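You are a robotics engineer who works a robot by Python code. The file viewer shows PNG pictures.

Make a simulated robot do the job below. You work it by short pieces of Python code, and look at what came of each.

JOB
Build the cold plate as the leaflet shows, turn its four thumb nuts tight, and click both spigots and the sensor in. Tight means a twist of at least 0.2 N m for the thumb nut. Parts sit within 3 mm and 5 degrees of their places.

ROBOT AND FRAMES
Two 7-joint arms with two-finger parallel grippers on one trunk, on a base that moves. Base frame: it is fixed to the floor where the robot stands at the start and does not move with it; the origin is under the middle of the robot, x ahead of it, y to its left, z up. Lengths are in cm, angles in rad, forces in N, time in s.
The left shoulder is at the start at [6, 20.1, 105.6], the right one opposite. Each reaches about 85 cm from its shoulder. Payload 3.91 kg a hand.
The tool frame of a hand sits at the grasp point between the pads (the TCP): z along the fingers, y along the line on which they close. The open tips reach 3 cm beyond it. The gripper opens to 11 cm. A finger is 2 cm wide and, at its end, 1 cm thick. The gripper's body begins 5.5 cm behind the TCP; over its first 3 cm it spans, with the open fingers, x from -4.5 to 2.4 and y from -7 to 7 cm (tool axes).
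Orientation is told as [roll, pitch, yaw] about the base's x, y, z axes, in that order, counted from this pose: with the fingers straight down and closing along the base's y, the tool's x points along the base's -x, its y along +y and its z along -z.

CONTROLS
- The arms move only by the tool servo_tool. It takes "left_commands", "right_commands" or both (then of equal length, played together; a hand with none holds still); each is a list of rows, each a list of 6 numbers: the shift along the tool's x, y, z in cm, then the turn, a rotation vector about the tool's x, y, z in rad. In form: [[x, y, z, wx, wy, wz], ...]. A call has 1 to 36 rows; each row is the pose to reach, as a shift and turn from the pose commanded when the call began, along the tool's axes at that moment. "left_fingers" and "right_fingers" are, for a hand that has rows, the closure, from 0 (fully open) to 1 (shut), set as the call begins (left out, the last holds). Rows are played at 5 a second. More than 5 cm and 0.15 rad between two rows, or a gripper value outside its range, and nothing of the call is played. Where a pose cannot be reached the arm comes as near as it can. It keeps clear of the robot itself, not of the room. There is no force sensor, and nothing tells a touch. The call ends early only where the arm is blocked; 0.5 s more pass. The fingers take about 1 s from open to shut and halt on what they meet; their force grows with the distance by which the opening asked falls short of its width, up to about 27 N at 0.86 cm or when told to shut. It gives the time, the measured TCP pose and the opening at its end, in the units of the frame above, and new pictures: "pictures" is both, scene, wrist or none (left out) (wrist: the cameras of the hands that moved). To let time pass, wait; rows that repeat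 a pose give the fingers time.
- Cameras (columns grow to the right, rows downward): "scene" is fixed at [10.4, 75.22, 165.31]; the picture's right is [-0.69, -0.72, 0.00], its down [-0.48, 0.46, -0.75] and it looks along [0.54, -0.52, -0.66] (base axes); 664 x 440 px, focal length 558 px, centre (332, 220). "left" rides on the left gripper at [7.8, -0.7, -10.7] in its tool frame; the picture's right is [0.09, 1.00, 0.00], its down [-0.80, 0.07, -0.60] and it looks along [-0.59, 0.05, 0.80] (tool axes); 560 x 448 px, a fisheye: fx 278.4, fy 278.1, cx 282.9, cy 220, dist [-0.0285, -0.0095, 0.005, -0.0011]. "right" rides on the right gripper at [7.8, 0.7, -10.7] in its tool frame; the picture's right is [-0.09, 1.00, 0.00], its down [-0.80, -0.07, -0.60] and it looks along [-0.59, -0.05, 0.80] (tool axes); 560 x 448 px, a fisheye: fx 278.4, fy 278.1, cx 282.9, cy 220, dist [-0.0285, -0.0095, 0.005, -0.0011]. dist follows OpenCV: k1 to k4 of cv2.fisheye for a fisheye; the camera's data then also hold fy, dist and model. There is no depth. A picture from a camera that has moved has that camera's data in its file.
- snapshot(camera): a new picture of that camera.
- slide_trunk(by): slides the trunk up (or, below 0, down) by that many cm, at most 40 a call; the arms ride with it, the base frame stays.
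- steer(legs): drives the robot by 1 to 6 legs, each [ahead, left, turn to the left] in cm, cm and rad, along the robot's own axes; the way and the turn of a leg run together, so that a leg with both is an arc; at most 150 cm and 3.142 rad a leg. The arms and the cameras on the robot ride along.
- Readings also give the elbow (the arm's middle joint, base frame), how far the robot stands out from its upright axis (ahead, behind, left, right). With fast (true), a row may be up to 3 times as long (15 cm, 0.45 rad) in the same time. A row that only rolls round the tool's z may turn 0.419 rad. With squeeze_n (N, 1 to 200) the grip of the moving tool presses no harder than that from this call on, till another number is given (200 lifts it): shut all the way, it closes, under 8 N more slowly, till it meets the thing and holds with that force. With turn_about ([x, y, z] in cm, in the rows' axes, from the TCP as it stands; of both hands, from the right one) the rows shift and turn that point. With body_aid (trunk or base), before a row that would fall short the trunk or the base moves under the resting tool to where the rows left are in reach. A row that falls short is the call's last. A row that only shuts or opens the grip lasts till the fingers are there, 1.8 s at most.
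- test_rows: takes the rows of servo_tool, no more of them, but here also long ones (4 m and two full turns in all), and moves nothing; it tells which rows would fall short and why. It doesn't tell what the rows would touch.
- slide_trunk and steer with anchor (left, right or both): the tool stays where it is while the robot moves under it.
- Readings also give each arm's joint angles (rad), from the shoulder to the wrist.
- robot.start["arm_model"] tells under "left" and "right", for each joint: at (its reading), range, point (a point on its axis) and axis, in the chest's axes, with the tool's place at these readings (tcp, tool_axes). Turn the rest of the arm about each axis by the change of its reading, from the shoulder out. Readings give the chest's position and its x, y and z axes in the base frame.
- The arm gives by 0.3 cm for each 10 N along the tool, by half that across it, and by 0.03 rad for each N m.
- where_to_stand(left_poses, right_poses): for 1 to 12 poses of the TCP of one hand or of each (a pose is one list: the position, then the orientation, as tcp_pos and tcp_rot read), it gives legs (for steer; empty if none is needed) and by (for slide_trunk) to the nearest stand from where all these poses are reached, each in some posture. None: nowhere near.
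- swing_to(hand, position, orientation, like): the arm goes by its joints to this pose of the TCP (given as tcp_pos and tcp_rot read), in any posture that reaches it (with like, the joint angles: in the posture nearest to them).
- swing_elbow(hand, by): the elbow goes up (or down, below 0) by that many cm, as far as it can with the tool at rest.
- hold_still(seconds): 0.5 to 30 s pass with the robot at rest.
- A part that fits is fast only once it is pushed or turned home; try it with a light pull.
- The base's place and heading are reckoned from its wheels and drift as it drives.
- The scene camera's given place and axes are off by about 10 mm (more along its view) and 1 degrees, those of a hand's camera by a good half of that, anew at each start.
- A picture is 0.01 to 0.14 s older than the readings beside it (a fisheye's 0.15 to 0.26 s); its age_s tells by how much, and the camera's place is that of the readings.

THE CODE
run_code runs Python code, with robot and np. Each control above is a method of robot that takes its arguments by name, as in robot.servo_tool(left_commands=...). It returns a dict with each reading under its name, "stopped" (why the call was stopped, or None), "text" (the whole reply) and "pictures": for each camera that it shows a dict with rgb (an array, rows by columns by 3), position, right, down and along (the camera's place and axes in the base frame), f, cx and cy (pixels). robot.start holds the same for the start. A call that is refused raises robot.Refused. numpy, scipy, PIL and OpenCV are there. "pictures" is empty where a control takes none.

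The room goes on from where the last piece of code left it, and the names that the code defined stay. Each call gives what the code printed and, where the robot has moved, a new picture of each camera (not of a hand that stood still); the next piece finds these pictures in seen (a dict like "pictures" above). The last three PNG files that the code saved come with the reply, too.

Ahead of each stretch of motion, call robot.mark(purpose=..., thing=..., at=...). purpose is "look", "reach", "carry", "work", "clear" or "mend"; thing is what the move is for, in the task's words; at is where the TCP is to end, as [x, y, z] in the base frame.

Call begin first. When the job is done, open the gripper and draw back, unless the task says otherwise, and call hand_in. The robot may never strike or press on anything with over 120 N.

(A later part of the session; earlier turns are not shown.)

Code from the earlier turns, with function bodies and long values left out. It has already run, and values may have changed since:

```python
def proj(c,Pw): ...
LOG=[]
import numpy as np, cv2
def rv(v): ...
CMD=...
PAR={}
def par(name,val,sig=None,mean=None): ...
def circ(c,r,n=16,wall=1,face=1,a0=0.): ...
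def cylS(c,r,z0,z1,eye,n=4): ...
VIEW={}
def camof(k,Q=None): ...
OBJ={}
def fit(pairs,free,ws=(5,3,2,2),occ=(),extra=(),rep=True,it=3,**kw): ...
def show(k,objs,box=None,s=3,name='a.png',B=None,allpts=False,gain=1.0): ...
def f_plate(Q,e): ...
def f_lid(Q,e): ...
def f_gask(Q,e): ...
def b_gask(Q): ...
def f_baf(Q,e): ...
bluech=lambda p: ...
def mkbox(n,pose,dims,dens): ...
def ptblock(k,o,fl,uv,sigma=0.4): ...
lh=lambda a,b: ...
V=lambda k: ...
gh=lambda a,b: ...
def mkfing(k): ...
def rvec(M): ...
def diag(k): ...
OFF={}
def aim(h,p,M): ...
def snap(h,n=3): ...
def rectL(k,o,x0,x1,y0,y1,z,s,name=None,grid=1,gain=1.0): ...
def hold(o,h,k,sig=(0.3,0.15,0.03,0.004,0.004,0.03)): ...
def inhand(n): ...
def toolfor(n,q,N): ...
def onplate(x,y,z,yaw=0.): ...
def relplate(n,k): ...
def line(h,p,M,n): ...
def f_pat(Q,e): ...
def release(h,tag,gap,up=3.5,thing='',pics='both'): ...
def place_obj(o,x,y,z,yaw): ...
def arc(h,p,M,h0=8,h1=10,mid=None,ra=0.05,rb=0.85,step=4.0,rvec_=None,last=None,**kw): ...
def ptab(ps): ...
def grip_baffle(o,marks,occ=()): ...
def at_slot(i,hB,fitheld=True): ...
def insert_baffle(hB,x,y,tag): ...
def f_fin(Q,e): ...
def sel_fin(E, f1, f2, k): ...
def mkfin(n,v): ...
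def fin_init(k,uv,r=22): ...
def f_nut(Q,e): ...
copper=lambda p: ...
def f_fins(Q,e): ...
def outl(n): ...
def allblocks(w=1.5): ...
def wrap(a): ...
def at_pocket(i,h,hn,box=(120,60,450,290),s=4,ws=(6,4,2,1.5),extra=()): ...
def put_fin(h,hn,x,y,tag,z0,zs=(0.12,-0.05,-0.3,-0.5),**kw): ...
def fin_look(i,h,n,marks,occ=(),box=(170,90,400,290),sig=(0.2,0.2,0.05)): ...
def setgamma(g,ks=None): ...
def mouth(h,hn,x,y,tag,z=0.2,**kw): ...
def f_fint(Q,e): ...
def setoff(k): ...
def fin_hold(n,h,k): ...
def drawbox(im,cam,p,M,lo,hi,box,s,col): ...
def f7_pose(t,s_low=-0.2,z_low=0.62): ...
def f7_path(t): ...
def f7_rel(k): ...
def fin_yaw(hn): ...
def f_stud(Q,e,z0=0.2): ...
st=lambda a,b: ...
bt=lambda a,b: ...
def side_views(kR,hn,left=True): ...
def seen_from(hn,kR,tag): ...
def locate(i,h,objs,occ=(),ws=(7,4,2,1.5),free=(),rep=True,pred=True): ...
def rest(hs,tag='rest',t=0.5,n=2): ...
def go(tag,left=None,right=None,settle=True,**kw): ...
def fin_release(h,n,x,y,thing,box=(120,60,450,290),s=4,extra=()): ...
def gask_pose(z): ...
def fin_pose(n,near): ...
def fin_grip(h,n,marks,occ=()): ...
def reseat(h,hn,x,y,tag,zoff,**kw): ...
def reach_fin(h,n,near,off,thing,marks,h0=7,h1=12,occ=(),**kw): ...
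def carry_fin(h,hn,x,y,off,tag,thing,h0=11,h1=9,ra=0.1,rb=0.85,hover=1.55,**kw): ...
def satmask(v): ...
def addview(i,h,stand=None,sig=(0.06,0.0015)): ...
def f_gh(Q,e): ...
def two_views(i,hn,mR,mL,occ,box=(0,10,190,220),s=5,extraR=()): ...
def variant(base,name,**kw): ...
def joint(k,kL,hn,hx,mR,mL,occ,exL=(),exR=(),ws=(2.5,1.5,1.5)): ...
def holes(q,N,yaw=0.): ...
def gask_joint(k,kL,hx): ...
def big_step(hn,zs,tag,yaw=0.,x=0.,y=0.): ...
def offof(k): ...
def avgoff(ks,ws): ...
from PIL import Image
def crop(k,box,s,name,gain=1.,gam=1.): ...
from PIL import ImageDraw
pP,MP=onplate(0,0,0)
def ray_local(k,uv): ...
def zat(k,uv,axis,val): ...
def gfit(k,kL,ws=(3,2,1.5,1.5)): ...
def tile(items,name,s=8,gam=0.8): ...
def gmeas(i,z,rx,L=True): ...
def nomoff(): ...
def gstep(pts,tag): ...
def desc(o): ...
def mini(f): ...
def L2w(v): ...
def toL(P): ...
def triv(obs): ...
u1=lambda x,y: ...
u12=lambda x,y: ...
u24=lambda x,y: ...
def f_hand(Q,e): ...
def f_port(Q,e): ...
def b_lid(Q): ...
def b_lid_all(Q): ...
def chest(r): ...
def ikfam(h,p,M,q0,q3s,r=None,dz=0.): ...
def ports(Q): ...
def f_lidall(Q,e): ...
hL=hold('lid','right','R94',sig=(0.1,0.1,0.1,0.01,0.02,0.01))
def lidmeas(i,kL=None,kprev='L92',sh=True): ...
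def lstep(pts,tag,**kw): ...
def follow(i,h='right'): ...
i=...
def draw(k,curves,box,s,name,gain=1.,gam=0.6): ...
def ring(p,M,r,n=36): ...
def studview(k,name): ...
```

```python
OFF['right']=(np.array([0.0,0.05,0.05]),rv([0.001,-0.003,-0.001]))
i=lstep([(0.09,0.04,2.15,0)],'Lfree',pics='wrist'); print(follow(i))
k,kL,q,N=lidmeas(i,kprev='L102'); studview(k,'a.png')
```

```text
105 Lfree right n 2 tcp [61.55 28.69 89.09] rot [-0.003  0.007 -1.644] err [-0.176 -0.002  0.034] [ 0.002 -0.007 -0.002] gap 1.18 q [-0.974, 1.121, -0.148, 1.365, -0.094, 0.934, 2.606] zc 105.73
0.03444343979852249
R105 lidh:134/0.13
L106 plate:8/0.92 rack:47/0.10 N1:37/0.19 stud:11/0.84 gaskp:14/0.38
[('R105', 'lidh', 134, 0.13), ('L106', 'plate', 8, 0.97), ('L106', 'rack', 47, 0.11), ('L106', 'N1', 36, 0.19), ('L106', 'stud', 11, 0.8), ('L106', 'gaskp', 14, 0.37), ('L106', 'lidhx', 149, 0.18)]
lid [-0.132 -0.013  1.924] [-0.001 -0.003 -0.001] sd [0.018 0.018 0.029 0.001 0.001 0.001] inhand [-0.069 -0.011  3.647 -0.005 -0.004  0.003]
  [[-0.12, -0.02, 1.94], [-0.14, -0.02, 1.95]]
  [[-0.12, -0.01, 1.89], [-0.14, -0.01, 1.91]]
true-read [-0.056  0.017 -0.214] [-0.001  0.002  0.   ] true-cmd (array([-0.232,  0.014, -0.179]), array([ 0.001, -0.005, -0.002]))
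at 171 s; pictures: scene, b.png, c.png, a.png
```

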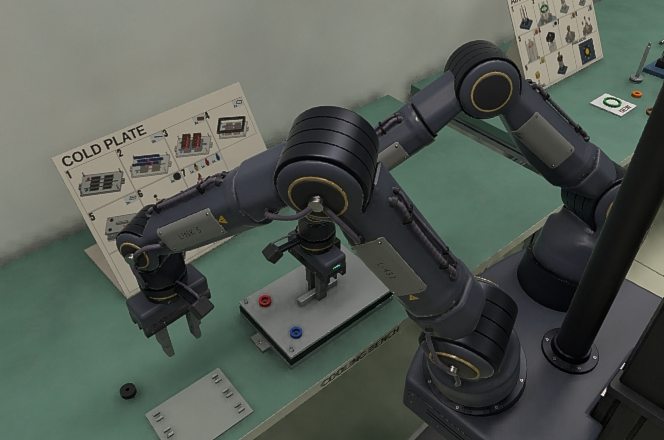

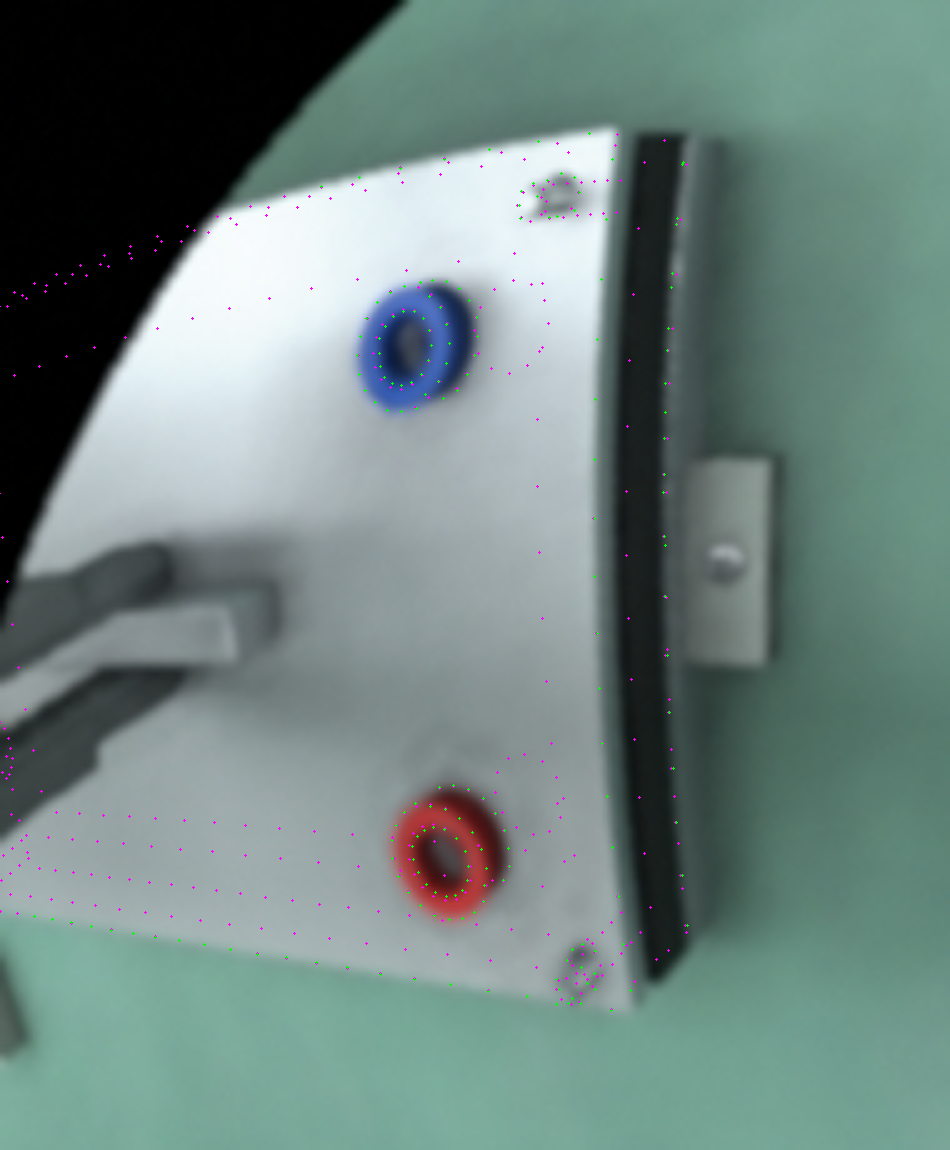

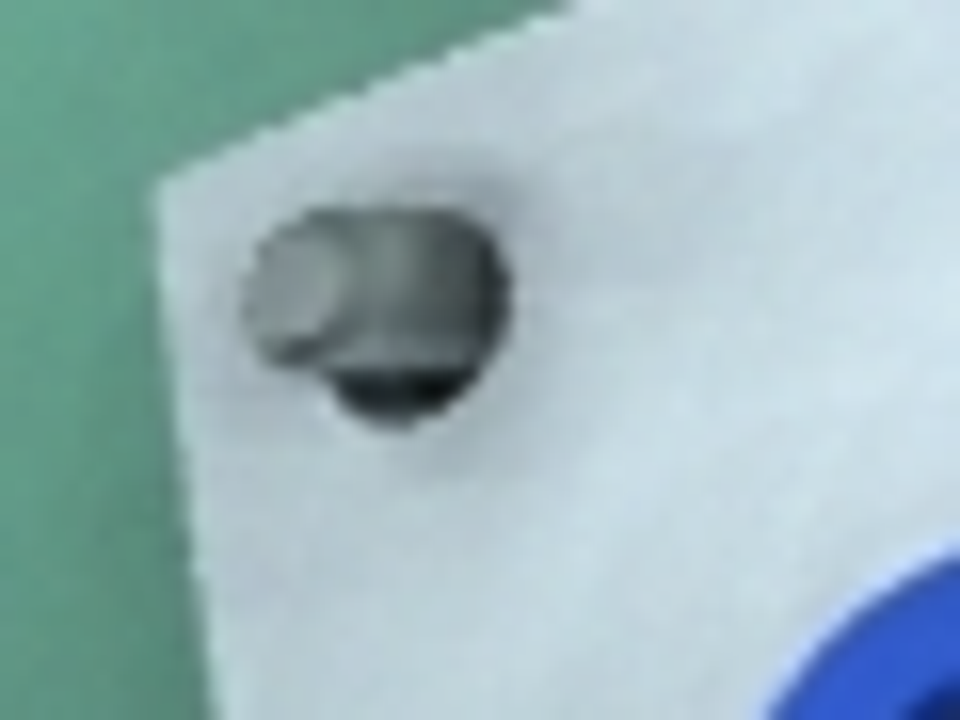

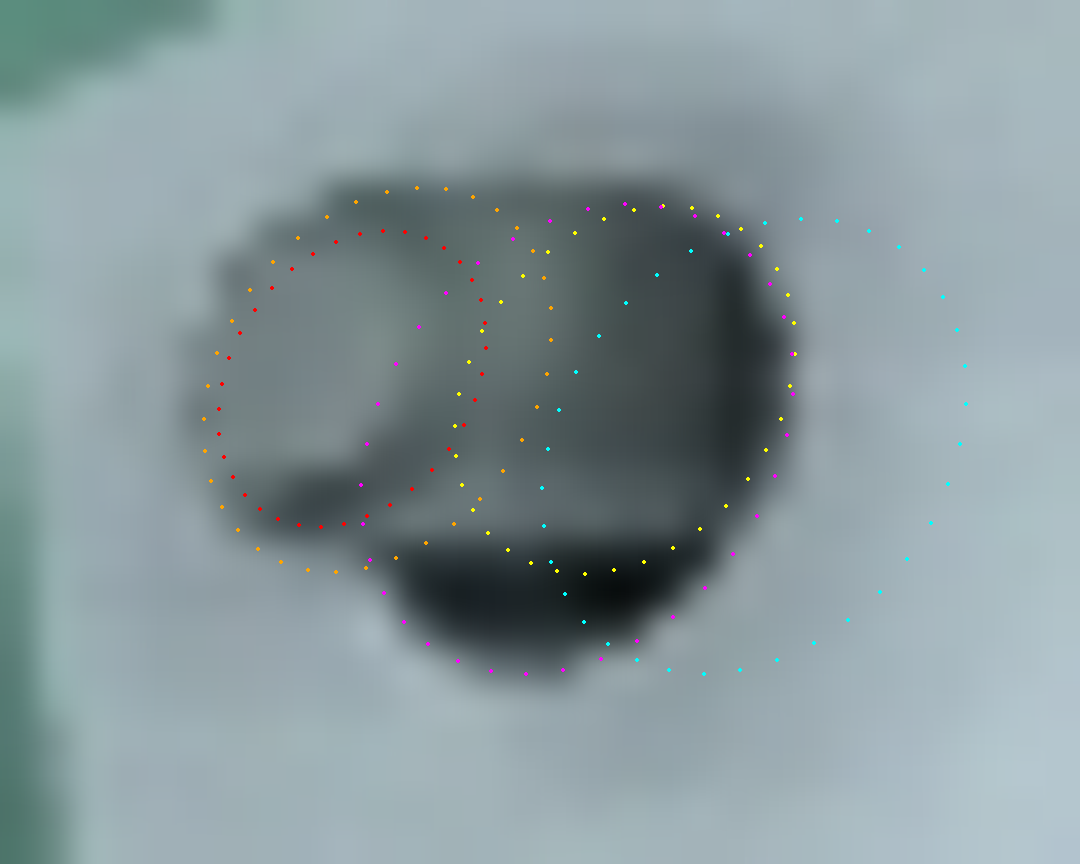

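```python
OFF['right']=(np.array([0.0,0.05,0.05]),rv([0.001,-0.003,-0.001]))
i=lstep([(0.2,0.07,1.75,0),(0.32,0.1,1.62,0)],'Lslide2',pics='wrist'); print(follow(i))
if LOG[i]['r']['right_tcp_pos'][2]<88.75:
    robot.mark(purpose='carry',thing='lid down on to the gasket',at=[61.6,28.7,88.3])
    i=lstep([(0.08,0.02,1.15,0)],'Lseat',pics='wrist'); print(follow(i))
k,kL,q,N=lidmeas(i,kprev='L102'); studview(k,'a.png')
```

```text
107 Lslide2 right n 3 tcp [61.71 28.66 88.78] rot [-0.021  0.006 -1.642] err [-0.253 -0.073  0.258] [0.002 0.011 0.   ] gap 1.18 q [-0.96, 1.133, -0.141, 1.347, -0.087, 0.944, 2.592] zc 105.76
0.2578254145071952
R107 lidh:132/0.16
L108 plate:8/0.90 rack:47/0.09 N1:35/0.25 stud:8/0.94 gaskp:14/0.38
[('R107', 'lidh', 132, 0.17), ('L108', 'plate', 8, 0.92), ('L108', 'rack', 47, 0.07), ('L108', 'N1', 36, 0.28), ('L108', 'stud', 8, 1.0), ('L108', 'gaskp', 14, 0.41), ('L108', 'lidhx', 143, 0.22)]
lid [-0.076 -0.026  1.742] [-0.003  0.021  0.   ] sd [0.02  0.019 0.031 0.001 0.001 0.001] inhand [-0.072 -0.021  3.651  0.002 -0.005  0.003]
  [[-0.08, -0.03, 1.56], [-0.08, -0.03, 1.63]]
  [[-0.08, -0.03, 1.86], [-0.07, -0.03, 1.92]]
true-read [-0.088  0.03  -0.083] [-0.001  0.001 -0.001] true-cmd (array([-0.342, -0.043,  0.175]), array([ 0.   ,  0.011, -0.001]))
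at 172 s; pictures: scene, b.png, c.png, a.png
```

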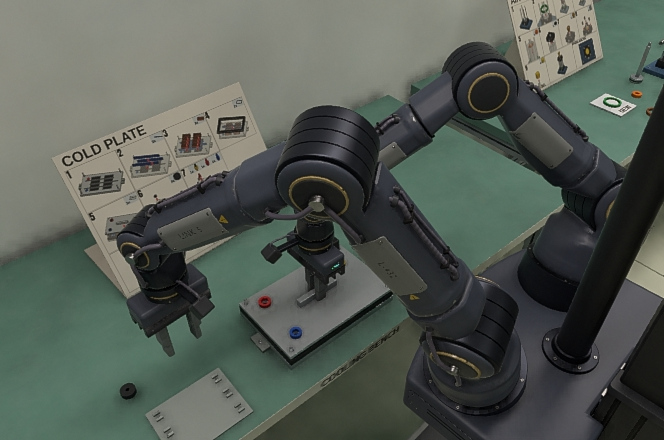

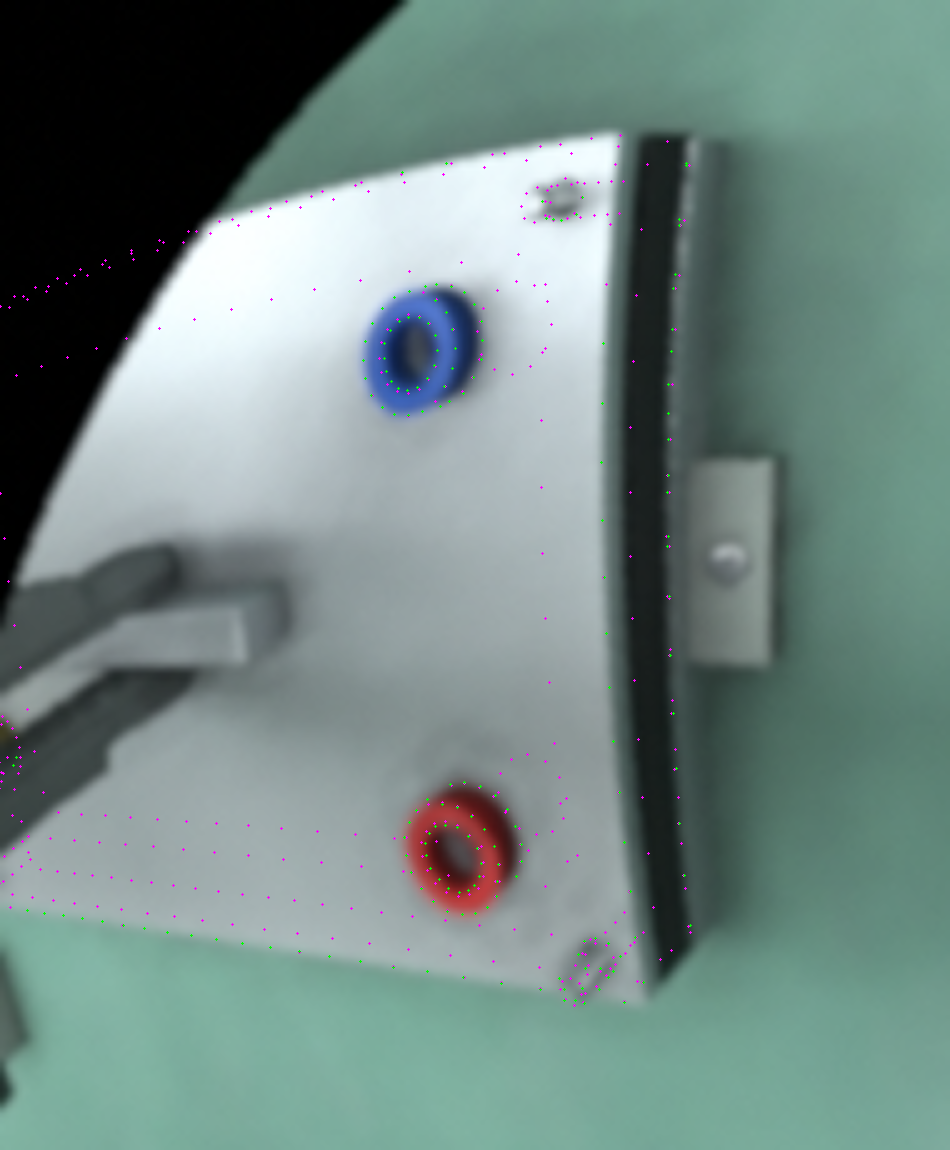

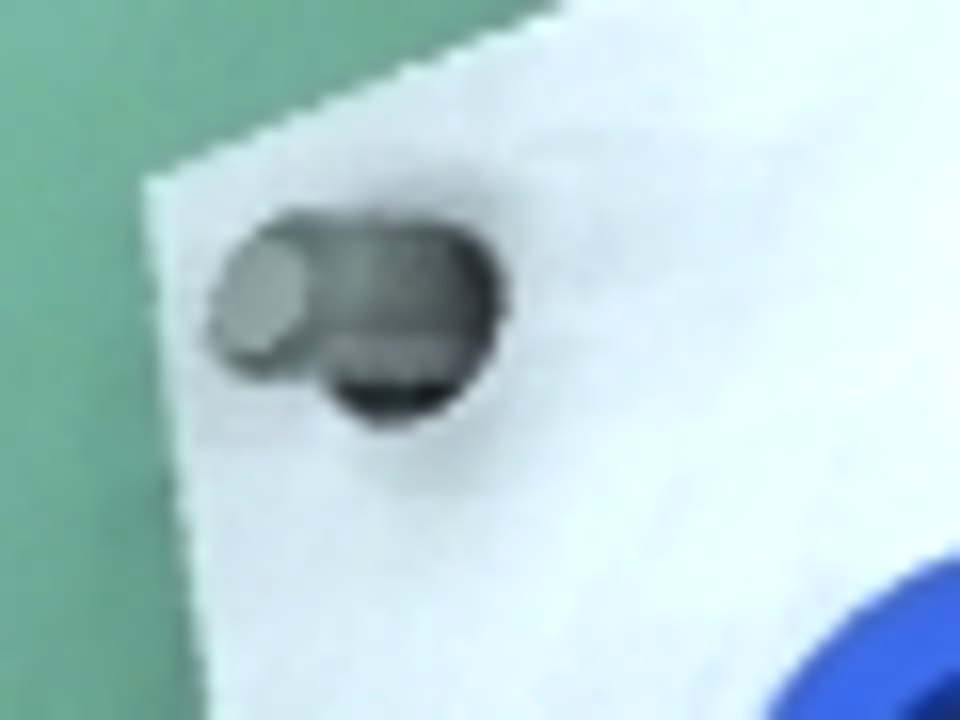

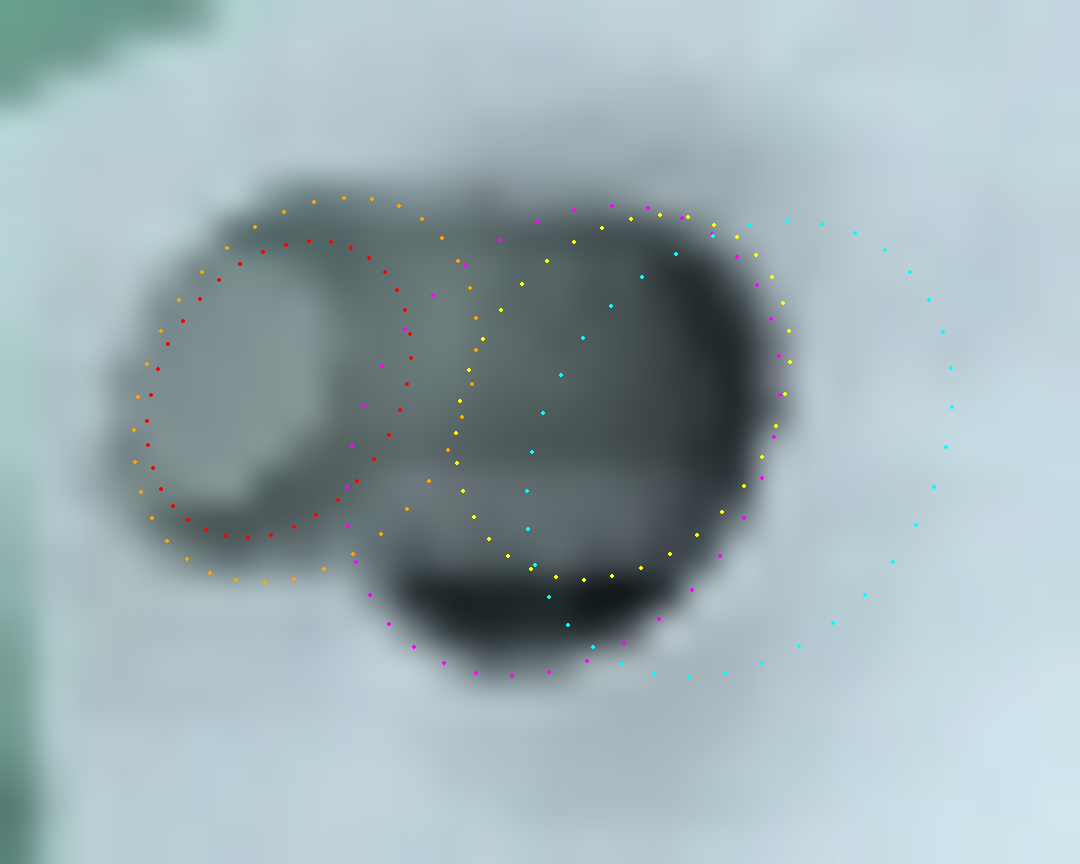

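```python
i=lstep([(0.42,0.1,1.4,0)],'Lslide3',pics='wrist'); print(follow(i))
if LOG[i]['r']['right_tcp_pos'][2]<88.62:
    robot.mark(purpose='carry',thing='lid down on to the gasket',at=[61.6,28.7,88.3])
    i=lstep([(0.08,0.02,1.1,0)],'Lseat',pics='wrist'); print(follow(i))
k,kL,q,N=lidmeas(i,kprev='L102'); studview(k,'a.png')
```

```text
109 Lslide3 right n 2 tcp [61.74 28.66 88.78] rot [-0.018  0.008 -1.642] err [-0.308 -0.065  0.474] [0.003 0.014 0.   ] gap 1.18 q [-0.958, 1.134, -0.143, 1.346, -0.087, 0.944, 2.592] zc 105.68
0.4735478758189373
R109 lidh:134/0.17
L110 plate:8/0.85 rack:48/0.11 N1:36/0.23 stud:14/0.83 gaskp:14/0.26
[('R109', 'lidh', 134, 0.16), ('L110', 'plate', 8, 0.84), ('L110', 'rack', 48, 0.1), ('L110', 'N1', 36, 0.22), ('L110', 'stud', 13, 0.9), ('L110', 'gaskp', 14, 0.22), ('L110', 'lidhx', 151, 0.22)]
lid [ 0.002 -0.002  1.703] [-0.001  0.024  0.002] sd [0.018 0.018 0.03  0.001 0.001 0.001] inhand [-0.07  -0.027  3.649  0.007 -0.005  0.002]
  [[-0.02, 0.01, 1.52], [0.02, 0.01, 1.55]]
  [[-0.02, -0.02, 1.86], [0.03, -0.02, 1.88]]
true-read [-0.041  0.045 -0.124] [-0.002  0.002  0.   ] true-cmd (array([-0.349, -0.02 ,  0.349]), array([0.   , 0.016, 0.   ]))
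at 173 s; pictures: scene, b.png, c.png, a.png
```

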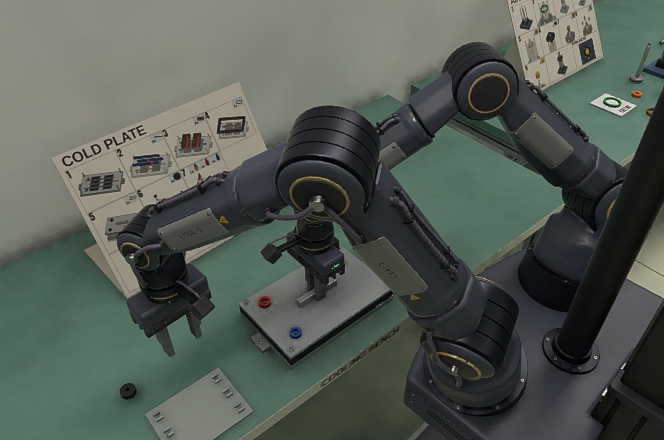

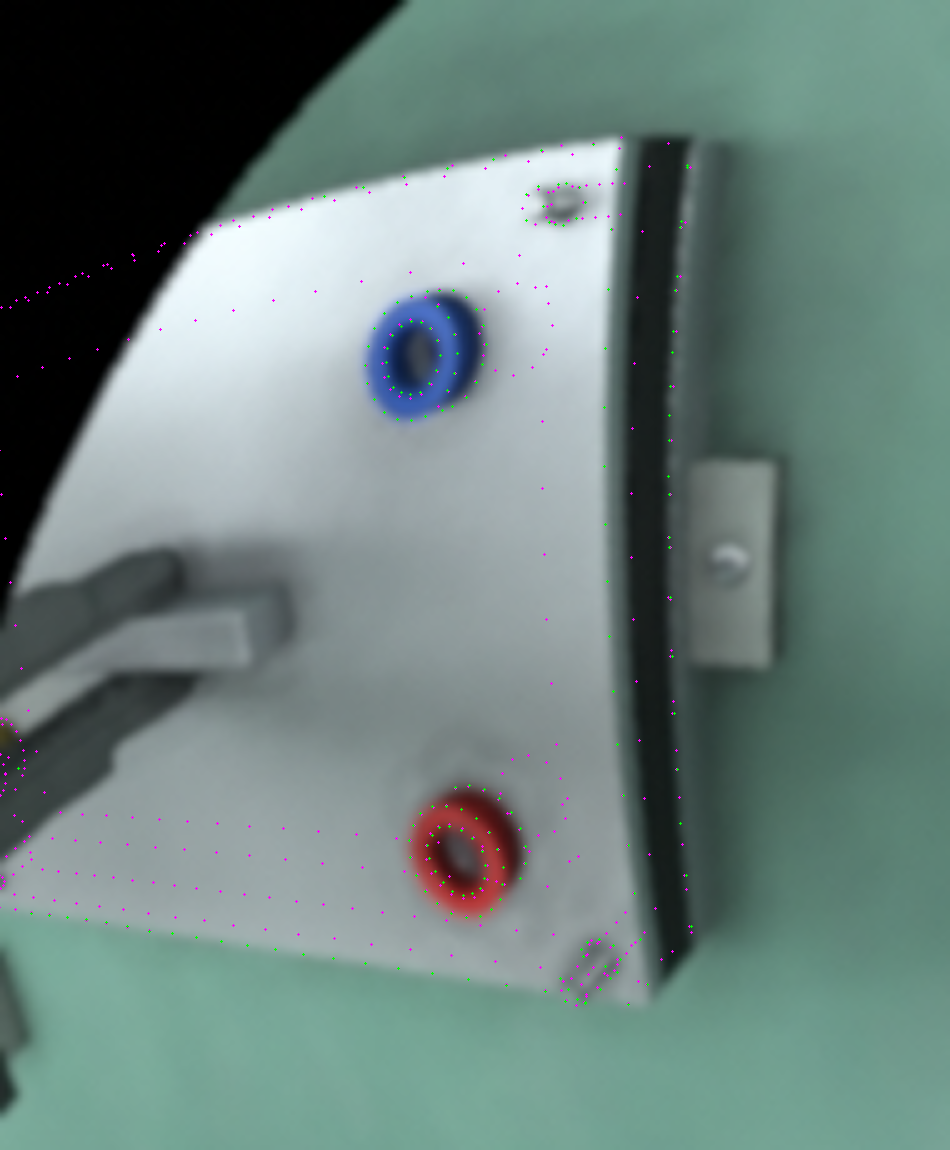

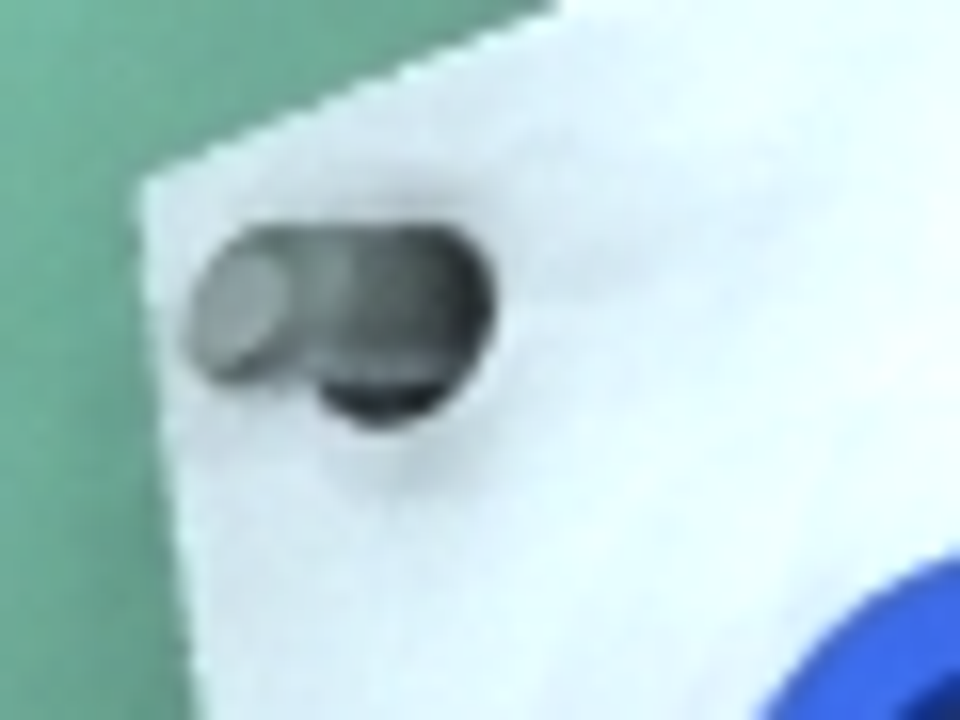

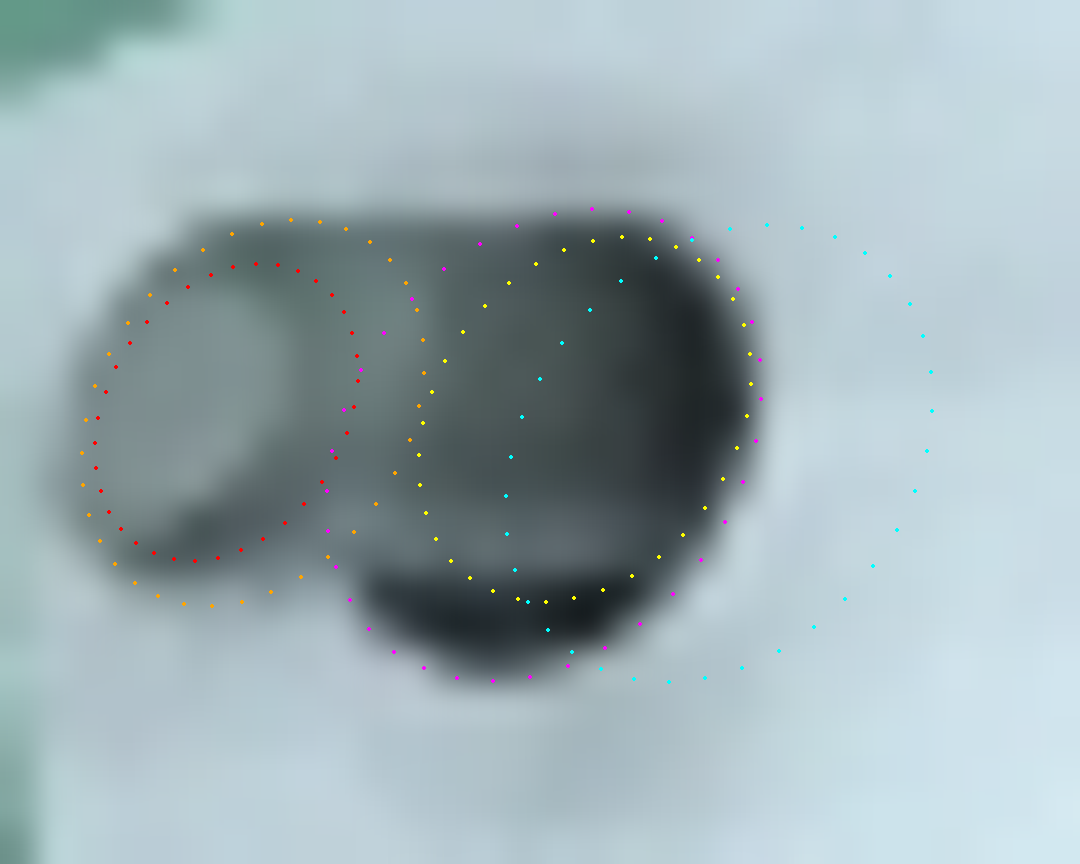

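```python
i=lstep([(0.22,0.22,1.4,0),(0.12,0.32,1.3,0)],'Lslide4',pics='wrist'); print(follow(i))
if LOG[i]['r']['right_tcp_pos'][2]<88.62:
    robot.mark(purpose='carry',thing='lid down on to the gasket',at=[61.6,28.7,88.3])
    i=lstep([(0.06,0.08,1.05,0)],'Lseat',pics='wrist'); print(follow(i))
k,kL,q,N=lidmeas(i,kprev='L102'); studview(k,'a.png')
```

```text
111 Lslide4 right n 3 tcp [61.66 28.89 88.58] rot [ 0.002  0.    -1.645] err [-0.095 -0.078  0.376] [-0.006 -0.001 -0.002] gap 1.18 q [-0.979, 1.14, -0.155, 1.351, -0.098, 0.93, 2.611] zc 105.66
0.37587626563362164
112 Lseat right n 2 tcp [61.66 28.89 88.58] rot [ 0.002  0.    -1.645] err [-0.017  0.156  0.626] [-0.006 -0.001 -0.002] gap 1.18 q [-0.977, 1.138, -0.155, 1.353, -0.096, 0.929, 2.609] zc 105.68
0.6258762656336216
R112 lidh:133/0.13
L113 plate:8/0.83 rack:47/0.09 N1:36/0.23 stud:16/0.78 gaskp:19/0.34
[('R112', 'lidh', 133, 0.13), ('L113', 'plate', 8, 0.84), ('L113', 'rack', 47, 0.1), ('L113', 'N1', 36, 0.24), ('L113', 'stud', 16, 0.84), ('L113', 'gaskp', 20, 0.31), ('L113', 'lidhx', 153, 0.18)]
lid [0.025 0.158 1.499] [-0.001 -0.005 -0.   ] sd [0.016 0.017 0.029 0.001 0.001 0.001] inhand [-0.066 -0.017  3.649  0.001  0.     0.002]
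  [[0.03, 0.15, 1.52], [0.02, 0.15, 1.54]]
  [[0.03, 0.16, 1.46], [0.02, 0.16, 1.47]]
true-read [-0.018 -0.009 -0.127] [ 0.001 -0.001  0.   ] true-cmd (array([-0.035,  0.147,  0.499]), array([-0.005, -0.002, -0.002]))
at 174 s; pictures: scene, b.png, c.png, a.png
```

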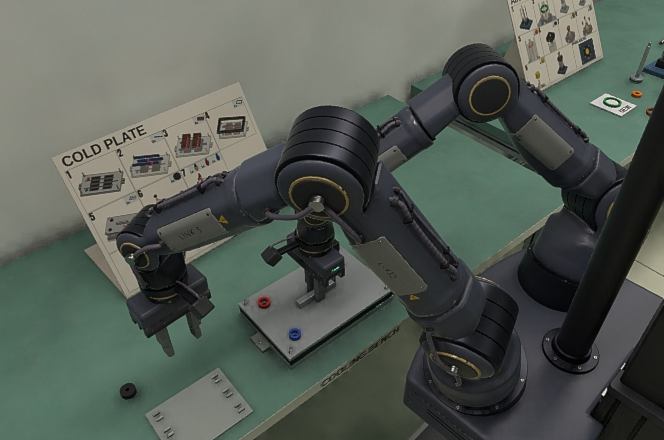

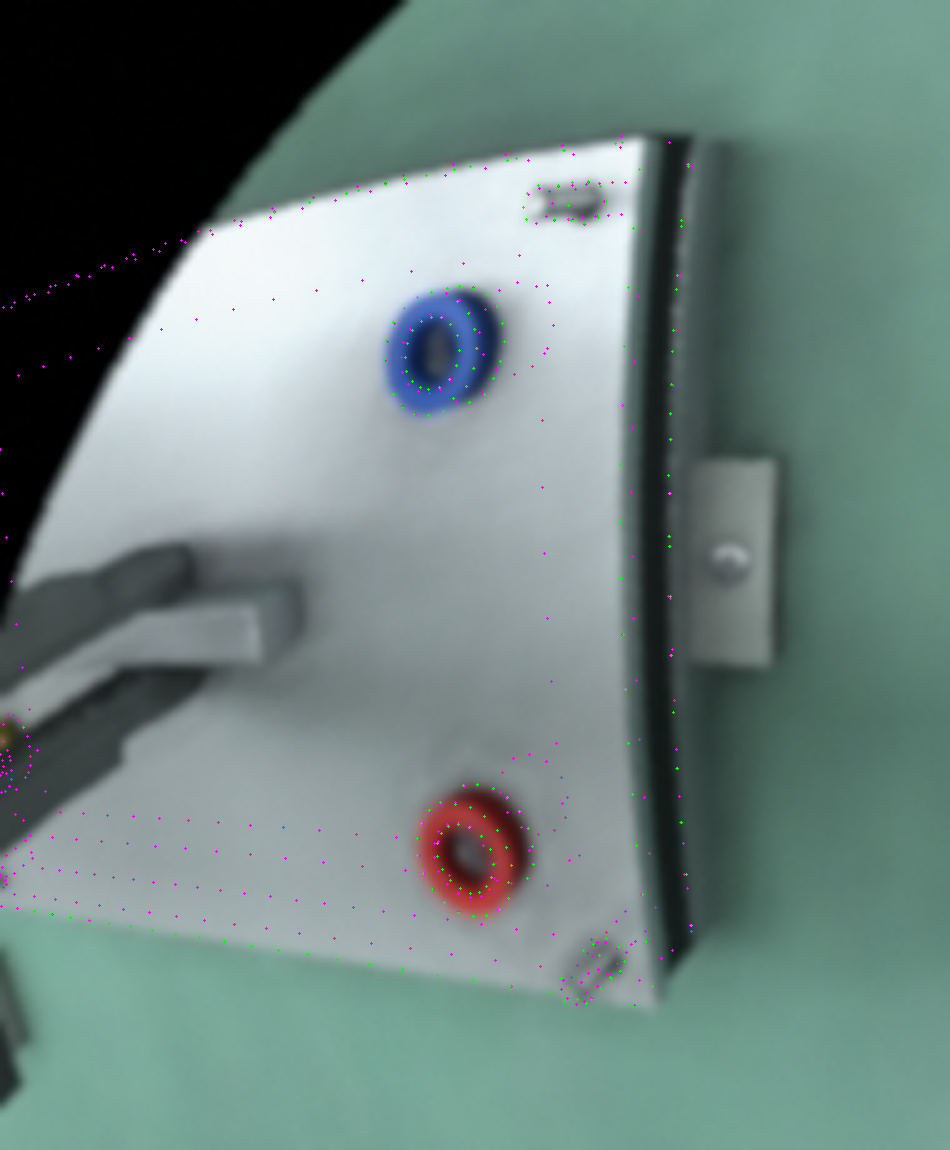

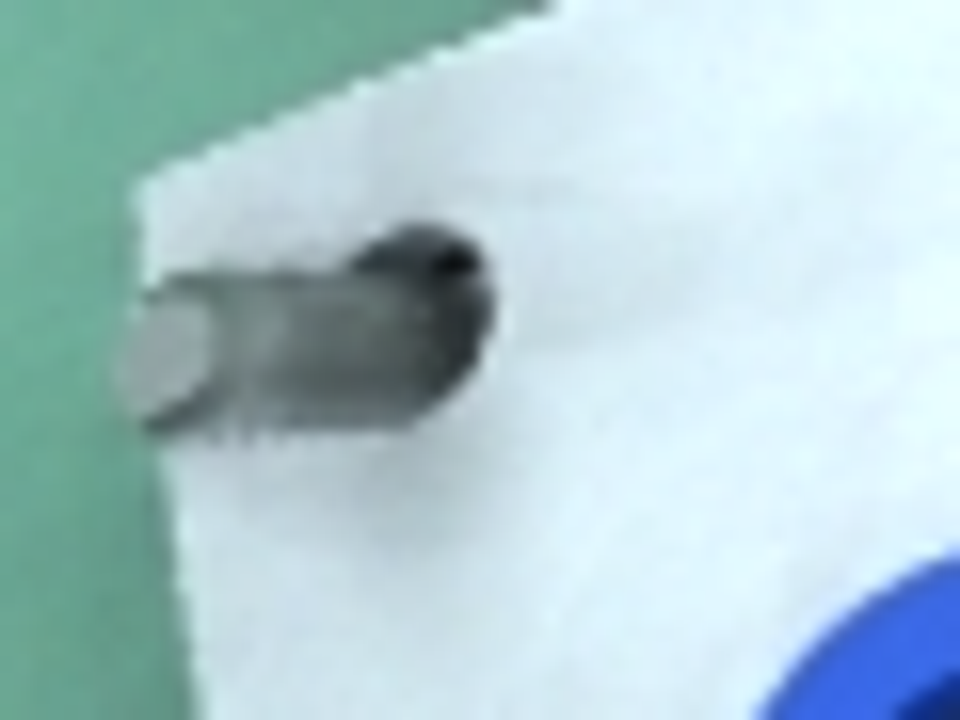

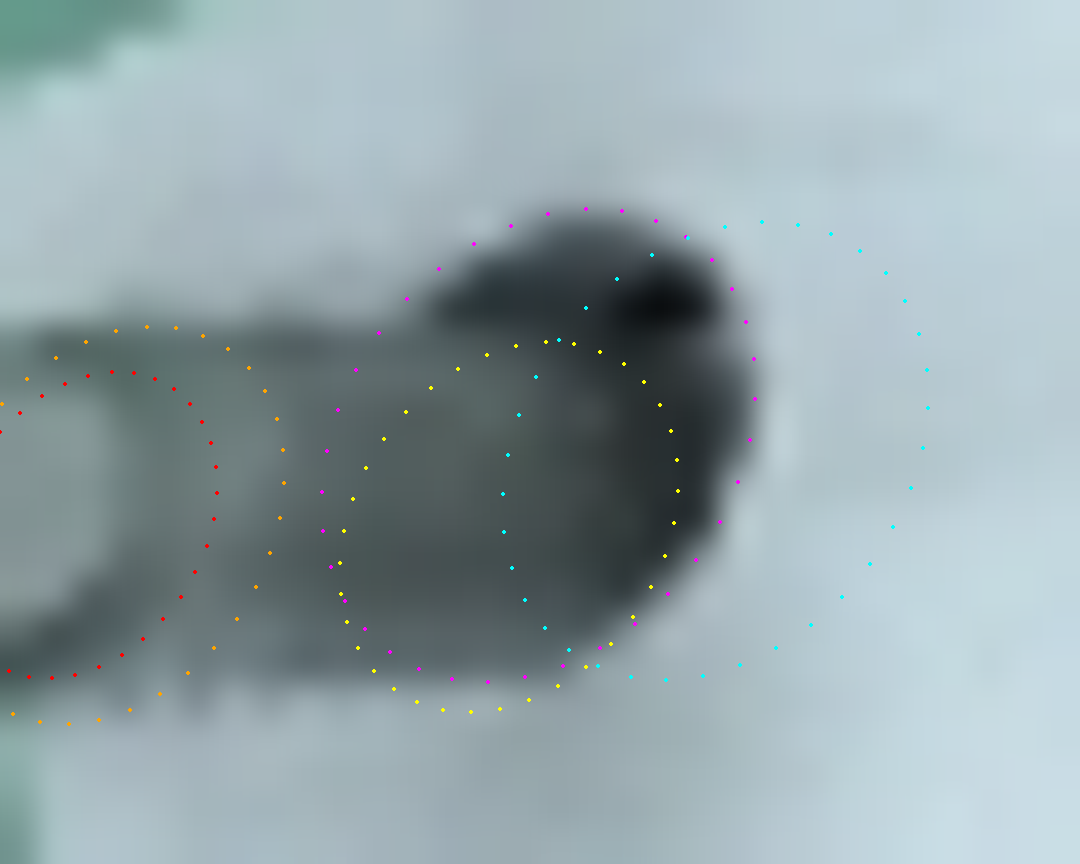

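```python
def bestviews(P,n=6,hand='RL'):
    out=[]
    for k in VIEW:
        if k[0] not in hand or 'n'+k not in PAR: continue
        c=camof(k); uv=np.ravel(proj(c,np.array([P])))[:2]; d=P-c['position']
        if d@c['along']>0 and 15<uv[0]<545 and 10<uv[1]<262 and np.hypot(*(uv-[283,220]))<270:
            out.append((round(float(np.linalg.norm(d)),1),k,uv.round(),round(float(np.degrees(np.arcsin(-d[2]/np.linalg.norm(d)))))))
    return sorted(out,key=lambda t:t[0])[:n]
for n in ('N1','N2','N3','N4'):
    print(n,PAR[n],bestviews(np.r_[PAR[n][:2],82.7],8))
```

```text
N1 [70.043 64.451  0.   ] [(15.3, 'L53', array([414., 101.]), 62), (15.4, 'L52', array([413.,  99.]), 63), (28.4, 'L85', array([372., 203.]), 54), (28.4, 'L104', array([372., 203.]), 54), (28.4, 'L106', array([372., 203.]), 54), (28.5, 'L73', array([372., 202.]), 54), (28.5, 'L77', array([373., 203.]), 54), (28.5, 'L79', array([373., 203.]), 54)]
N2 [63.213  3.621  0.   ] [(24.4, 'R30', array([ 31., 169.]), 34), (24.4, 'R31', array([ 31., 172.]), 34), (26.1, 'R48', array([ 33., 196.]), 17), (26.1, 'R50', array([ 32., 195.]), 17), (26.2, 'R43', array([ 34., 179.]), 20), (26.2, 'R46', array([ 35., 190.]), 18), (26.2, 'R49', array([ 32., 194.]), 17), (27.2, 'R51', array([ 39., 167.]), 23)]
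N3 [80.338 -9.628  0.   ] [(15.3, 'R18', array([159.,  38.]), 66), (15.4, 'R17', array([158.,  39.]), 66), (35.8, 'R2', array([310., 216.]), 54), (46.0, 'R43', array([ 75., 238.]), 11), (46.1, 'R46', array([ 77., 244.]), 10), (46.1, 'R48', array([ 77., 248.]), 10), (46.1, 'R50', array([ 76., 247.]), 10), (46.2, 'R49', array([ 76., 246.]), 10)]
N4 [86.724 -9.388  0.   ] [(15.7, 'R17', array([195., 144.]), 63), (15.7, 'R18', array([196., 144.]), 63), (38.5, 'R2', array([277., 243.]), 49), (50.0, 'R43', array([102., 247.]), 10), (50.1, 'R46', array([104., 253.]), 9), (50.1, 'R50', array([103., 255.]), 9), (50.2, 'R48', array([103., 256.]), 9), (50.2, 'R49', array([102., 254.]), 9)]
at 174 s; pictures: none, as the robot has not moved
```

```python
tile([('R17',(158,39),36),('R17',(195,144),36),('R50',(32,195),18),('R30',(31,169),22)],'a.png',gam=0.55)
tile([('R50',(88,250),24),('L53',(414,101),36),('R51',(39,167),18),('R18',(196,144),36)],'b.png',gam=0.55)
```

```text
at 174 s; pictures: a.png, b.png
```

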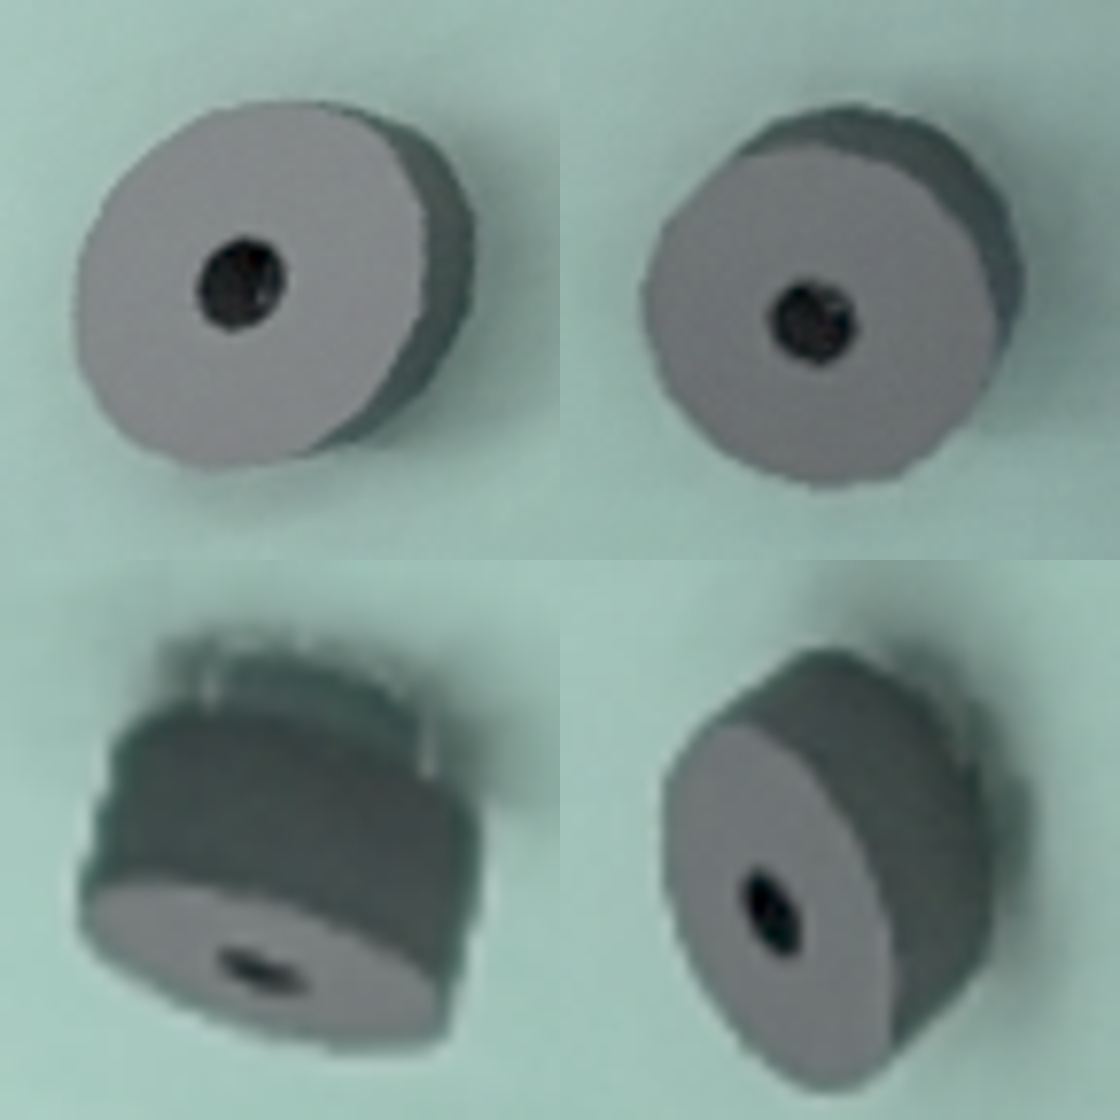

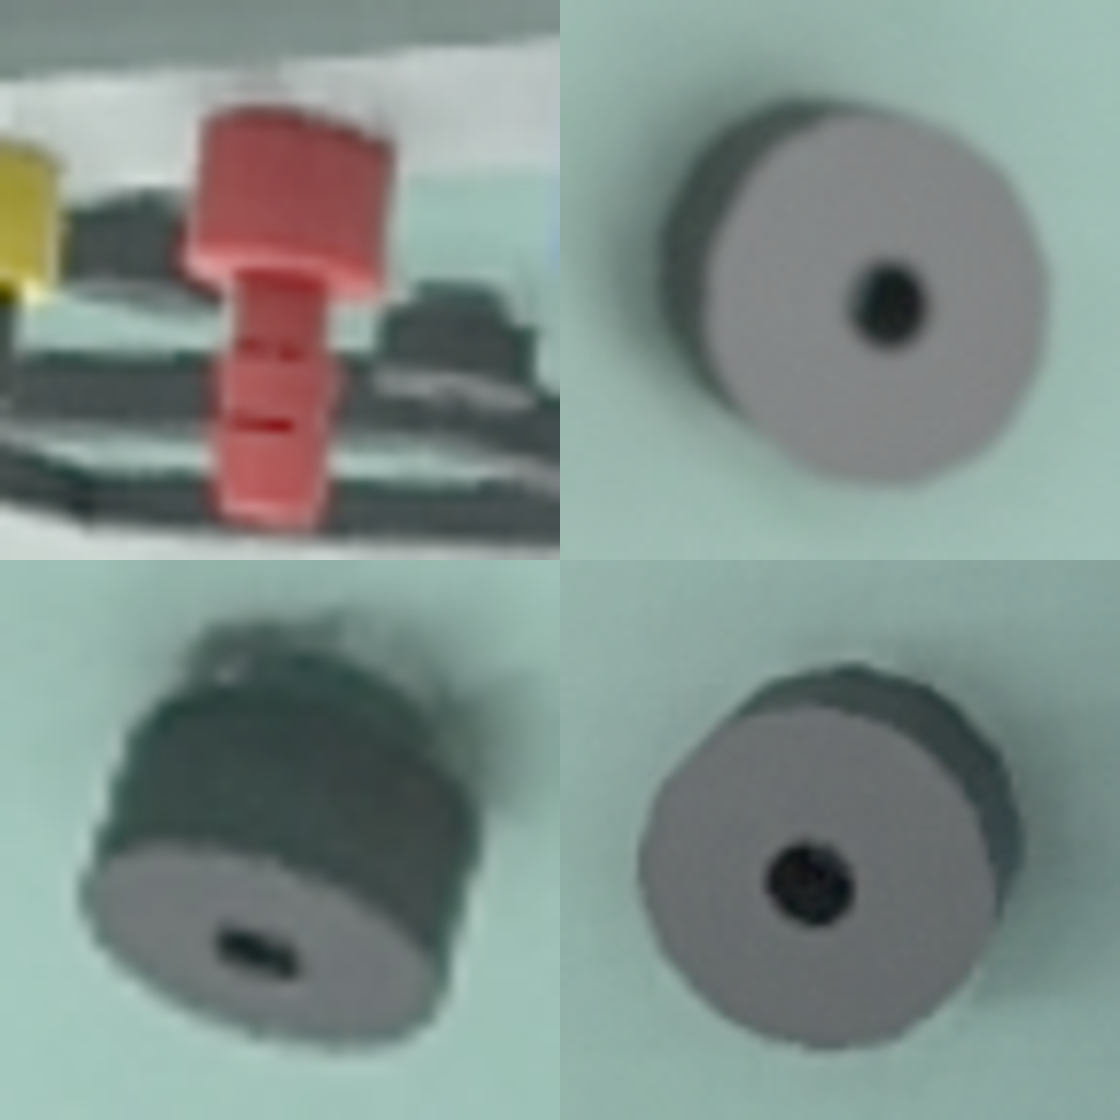

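```python
par('knD',[1.26,1.6,0.3,0.5,0.75],[0.1,0.3,0.1,0.3,0.2])
def f_kn(Q,e):
    r,h,ri,zb,rh=Q['knD']
    return np.vstack([circ([0,0,h],r,24),circ([0,0,zb],r,24,1,-1),circ([0,0,h],ri,12,-1),cylS(np.zeros(2),r,zb+0.15,h-0.15,e,4)])
def mkflat(n):
    def pose(Q,k): return np.array([Q[n][0],Q[n][1],Q['zt'][0]]),np.eye(3)
    return pose
print(PAR['zt'])
for j in (1,2,3,4):
    n=f'M{j}'; par(n,PAR[f'N{j}'][:2].copy(),[0.5,0.5])
    OBJ[n]=dict(names=[n,'knD','zt'],fn=f_kn,pose=mkflat(n),along=0.4)
prs=[('R17','M3'),('R17','M4'),('R18','M3'),('R18','M4'),('R2','M3'),('R2','M4'),('R1','M3'),('R1','M4'),('R30','M2'),('R31','M2'),('R46','M2'),('R49','M2'),('R50','M2'),('R51','M2'),('R1','M2'),('R0','M2'),('L52','M1'),('L53','M1'),('L73','M1'),('L92','M1')]
B,sd=fit(prs,['knD','M1','M2','M3','M4'],ws=(4,3,2,1.5,1.5))
print(PAR['knD'],[PAR[f'M{j}'] for j in (1,2,3,4)],sd)
show('R17',['M3','M4'],(120,0,240,180),6,'a.png',B=B); show('R50',['M2'],(10,175,55,215),20,'b.png',B=B); show('L53',['M1'],(380,65,450,135),12,'c.png',B=B)
```

```text
[82.047]
R17 M3:54/0.24 M4:54/0.25
R18 M3:54/0.27 M4:54/0.26
R2 M3:23/0.32 M4:54/0.41
R1 M3:55/0.24 M4:56/0.20 M2:53/0.25
R30 M2:50/1.18
R31 M2:53/0.88
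R46 M2:51/0.20
R49 M2:33/1.25
R50 M2:51/0.34
R51 M2:52/0.21
L52 M1:55/0.18
L53 M1:55/0.26
L73 M1:55/0.24
L92 M1:54/0.20
[1.294 1.377 0.337 0.366 0.75 ] [array([70.041, 64.413]), array([63.186,  3.58 ]), array([80.333, -9.635]), array([86.735, -9.392])] {'knD': array([0.001, 0.003, 0.002, 0.007, 0.2  ]), 'M1': array([0.003, 0.003]), 'M2': array([0.004, 0.005]), 'M3': array([0.003, 0.003]), 'M4': array([0.003, 0.003])}
at 174 s; pictures: a.png, b.png, c.png
```

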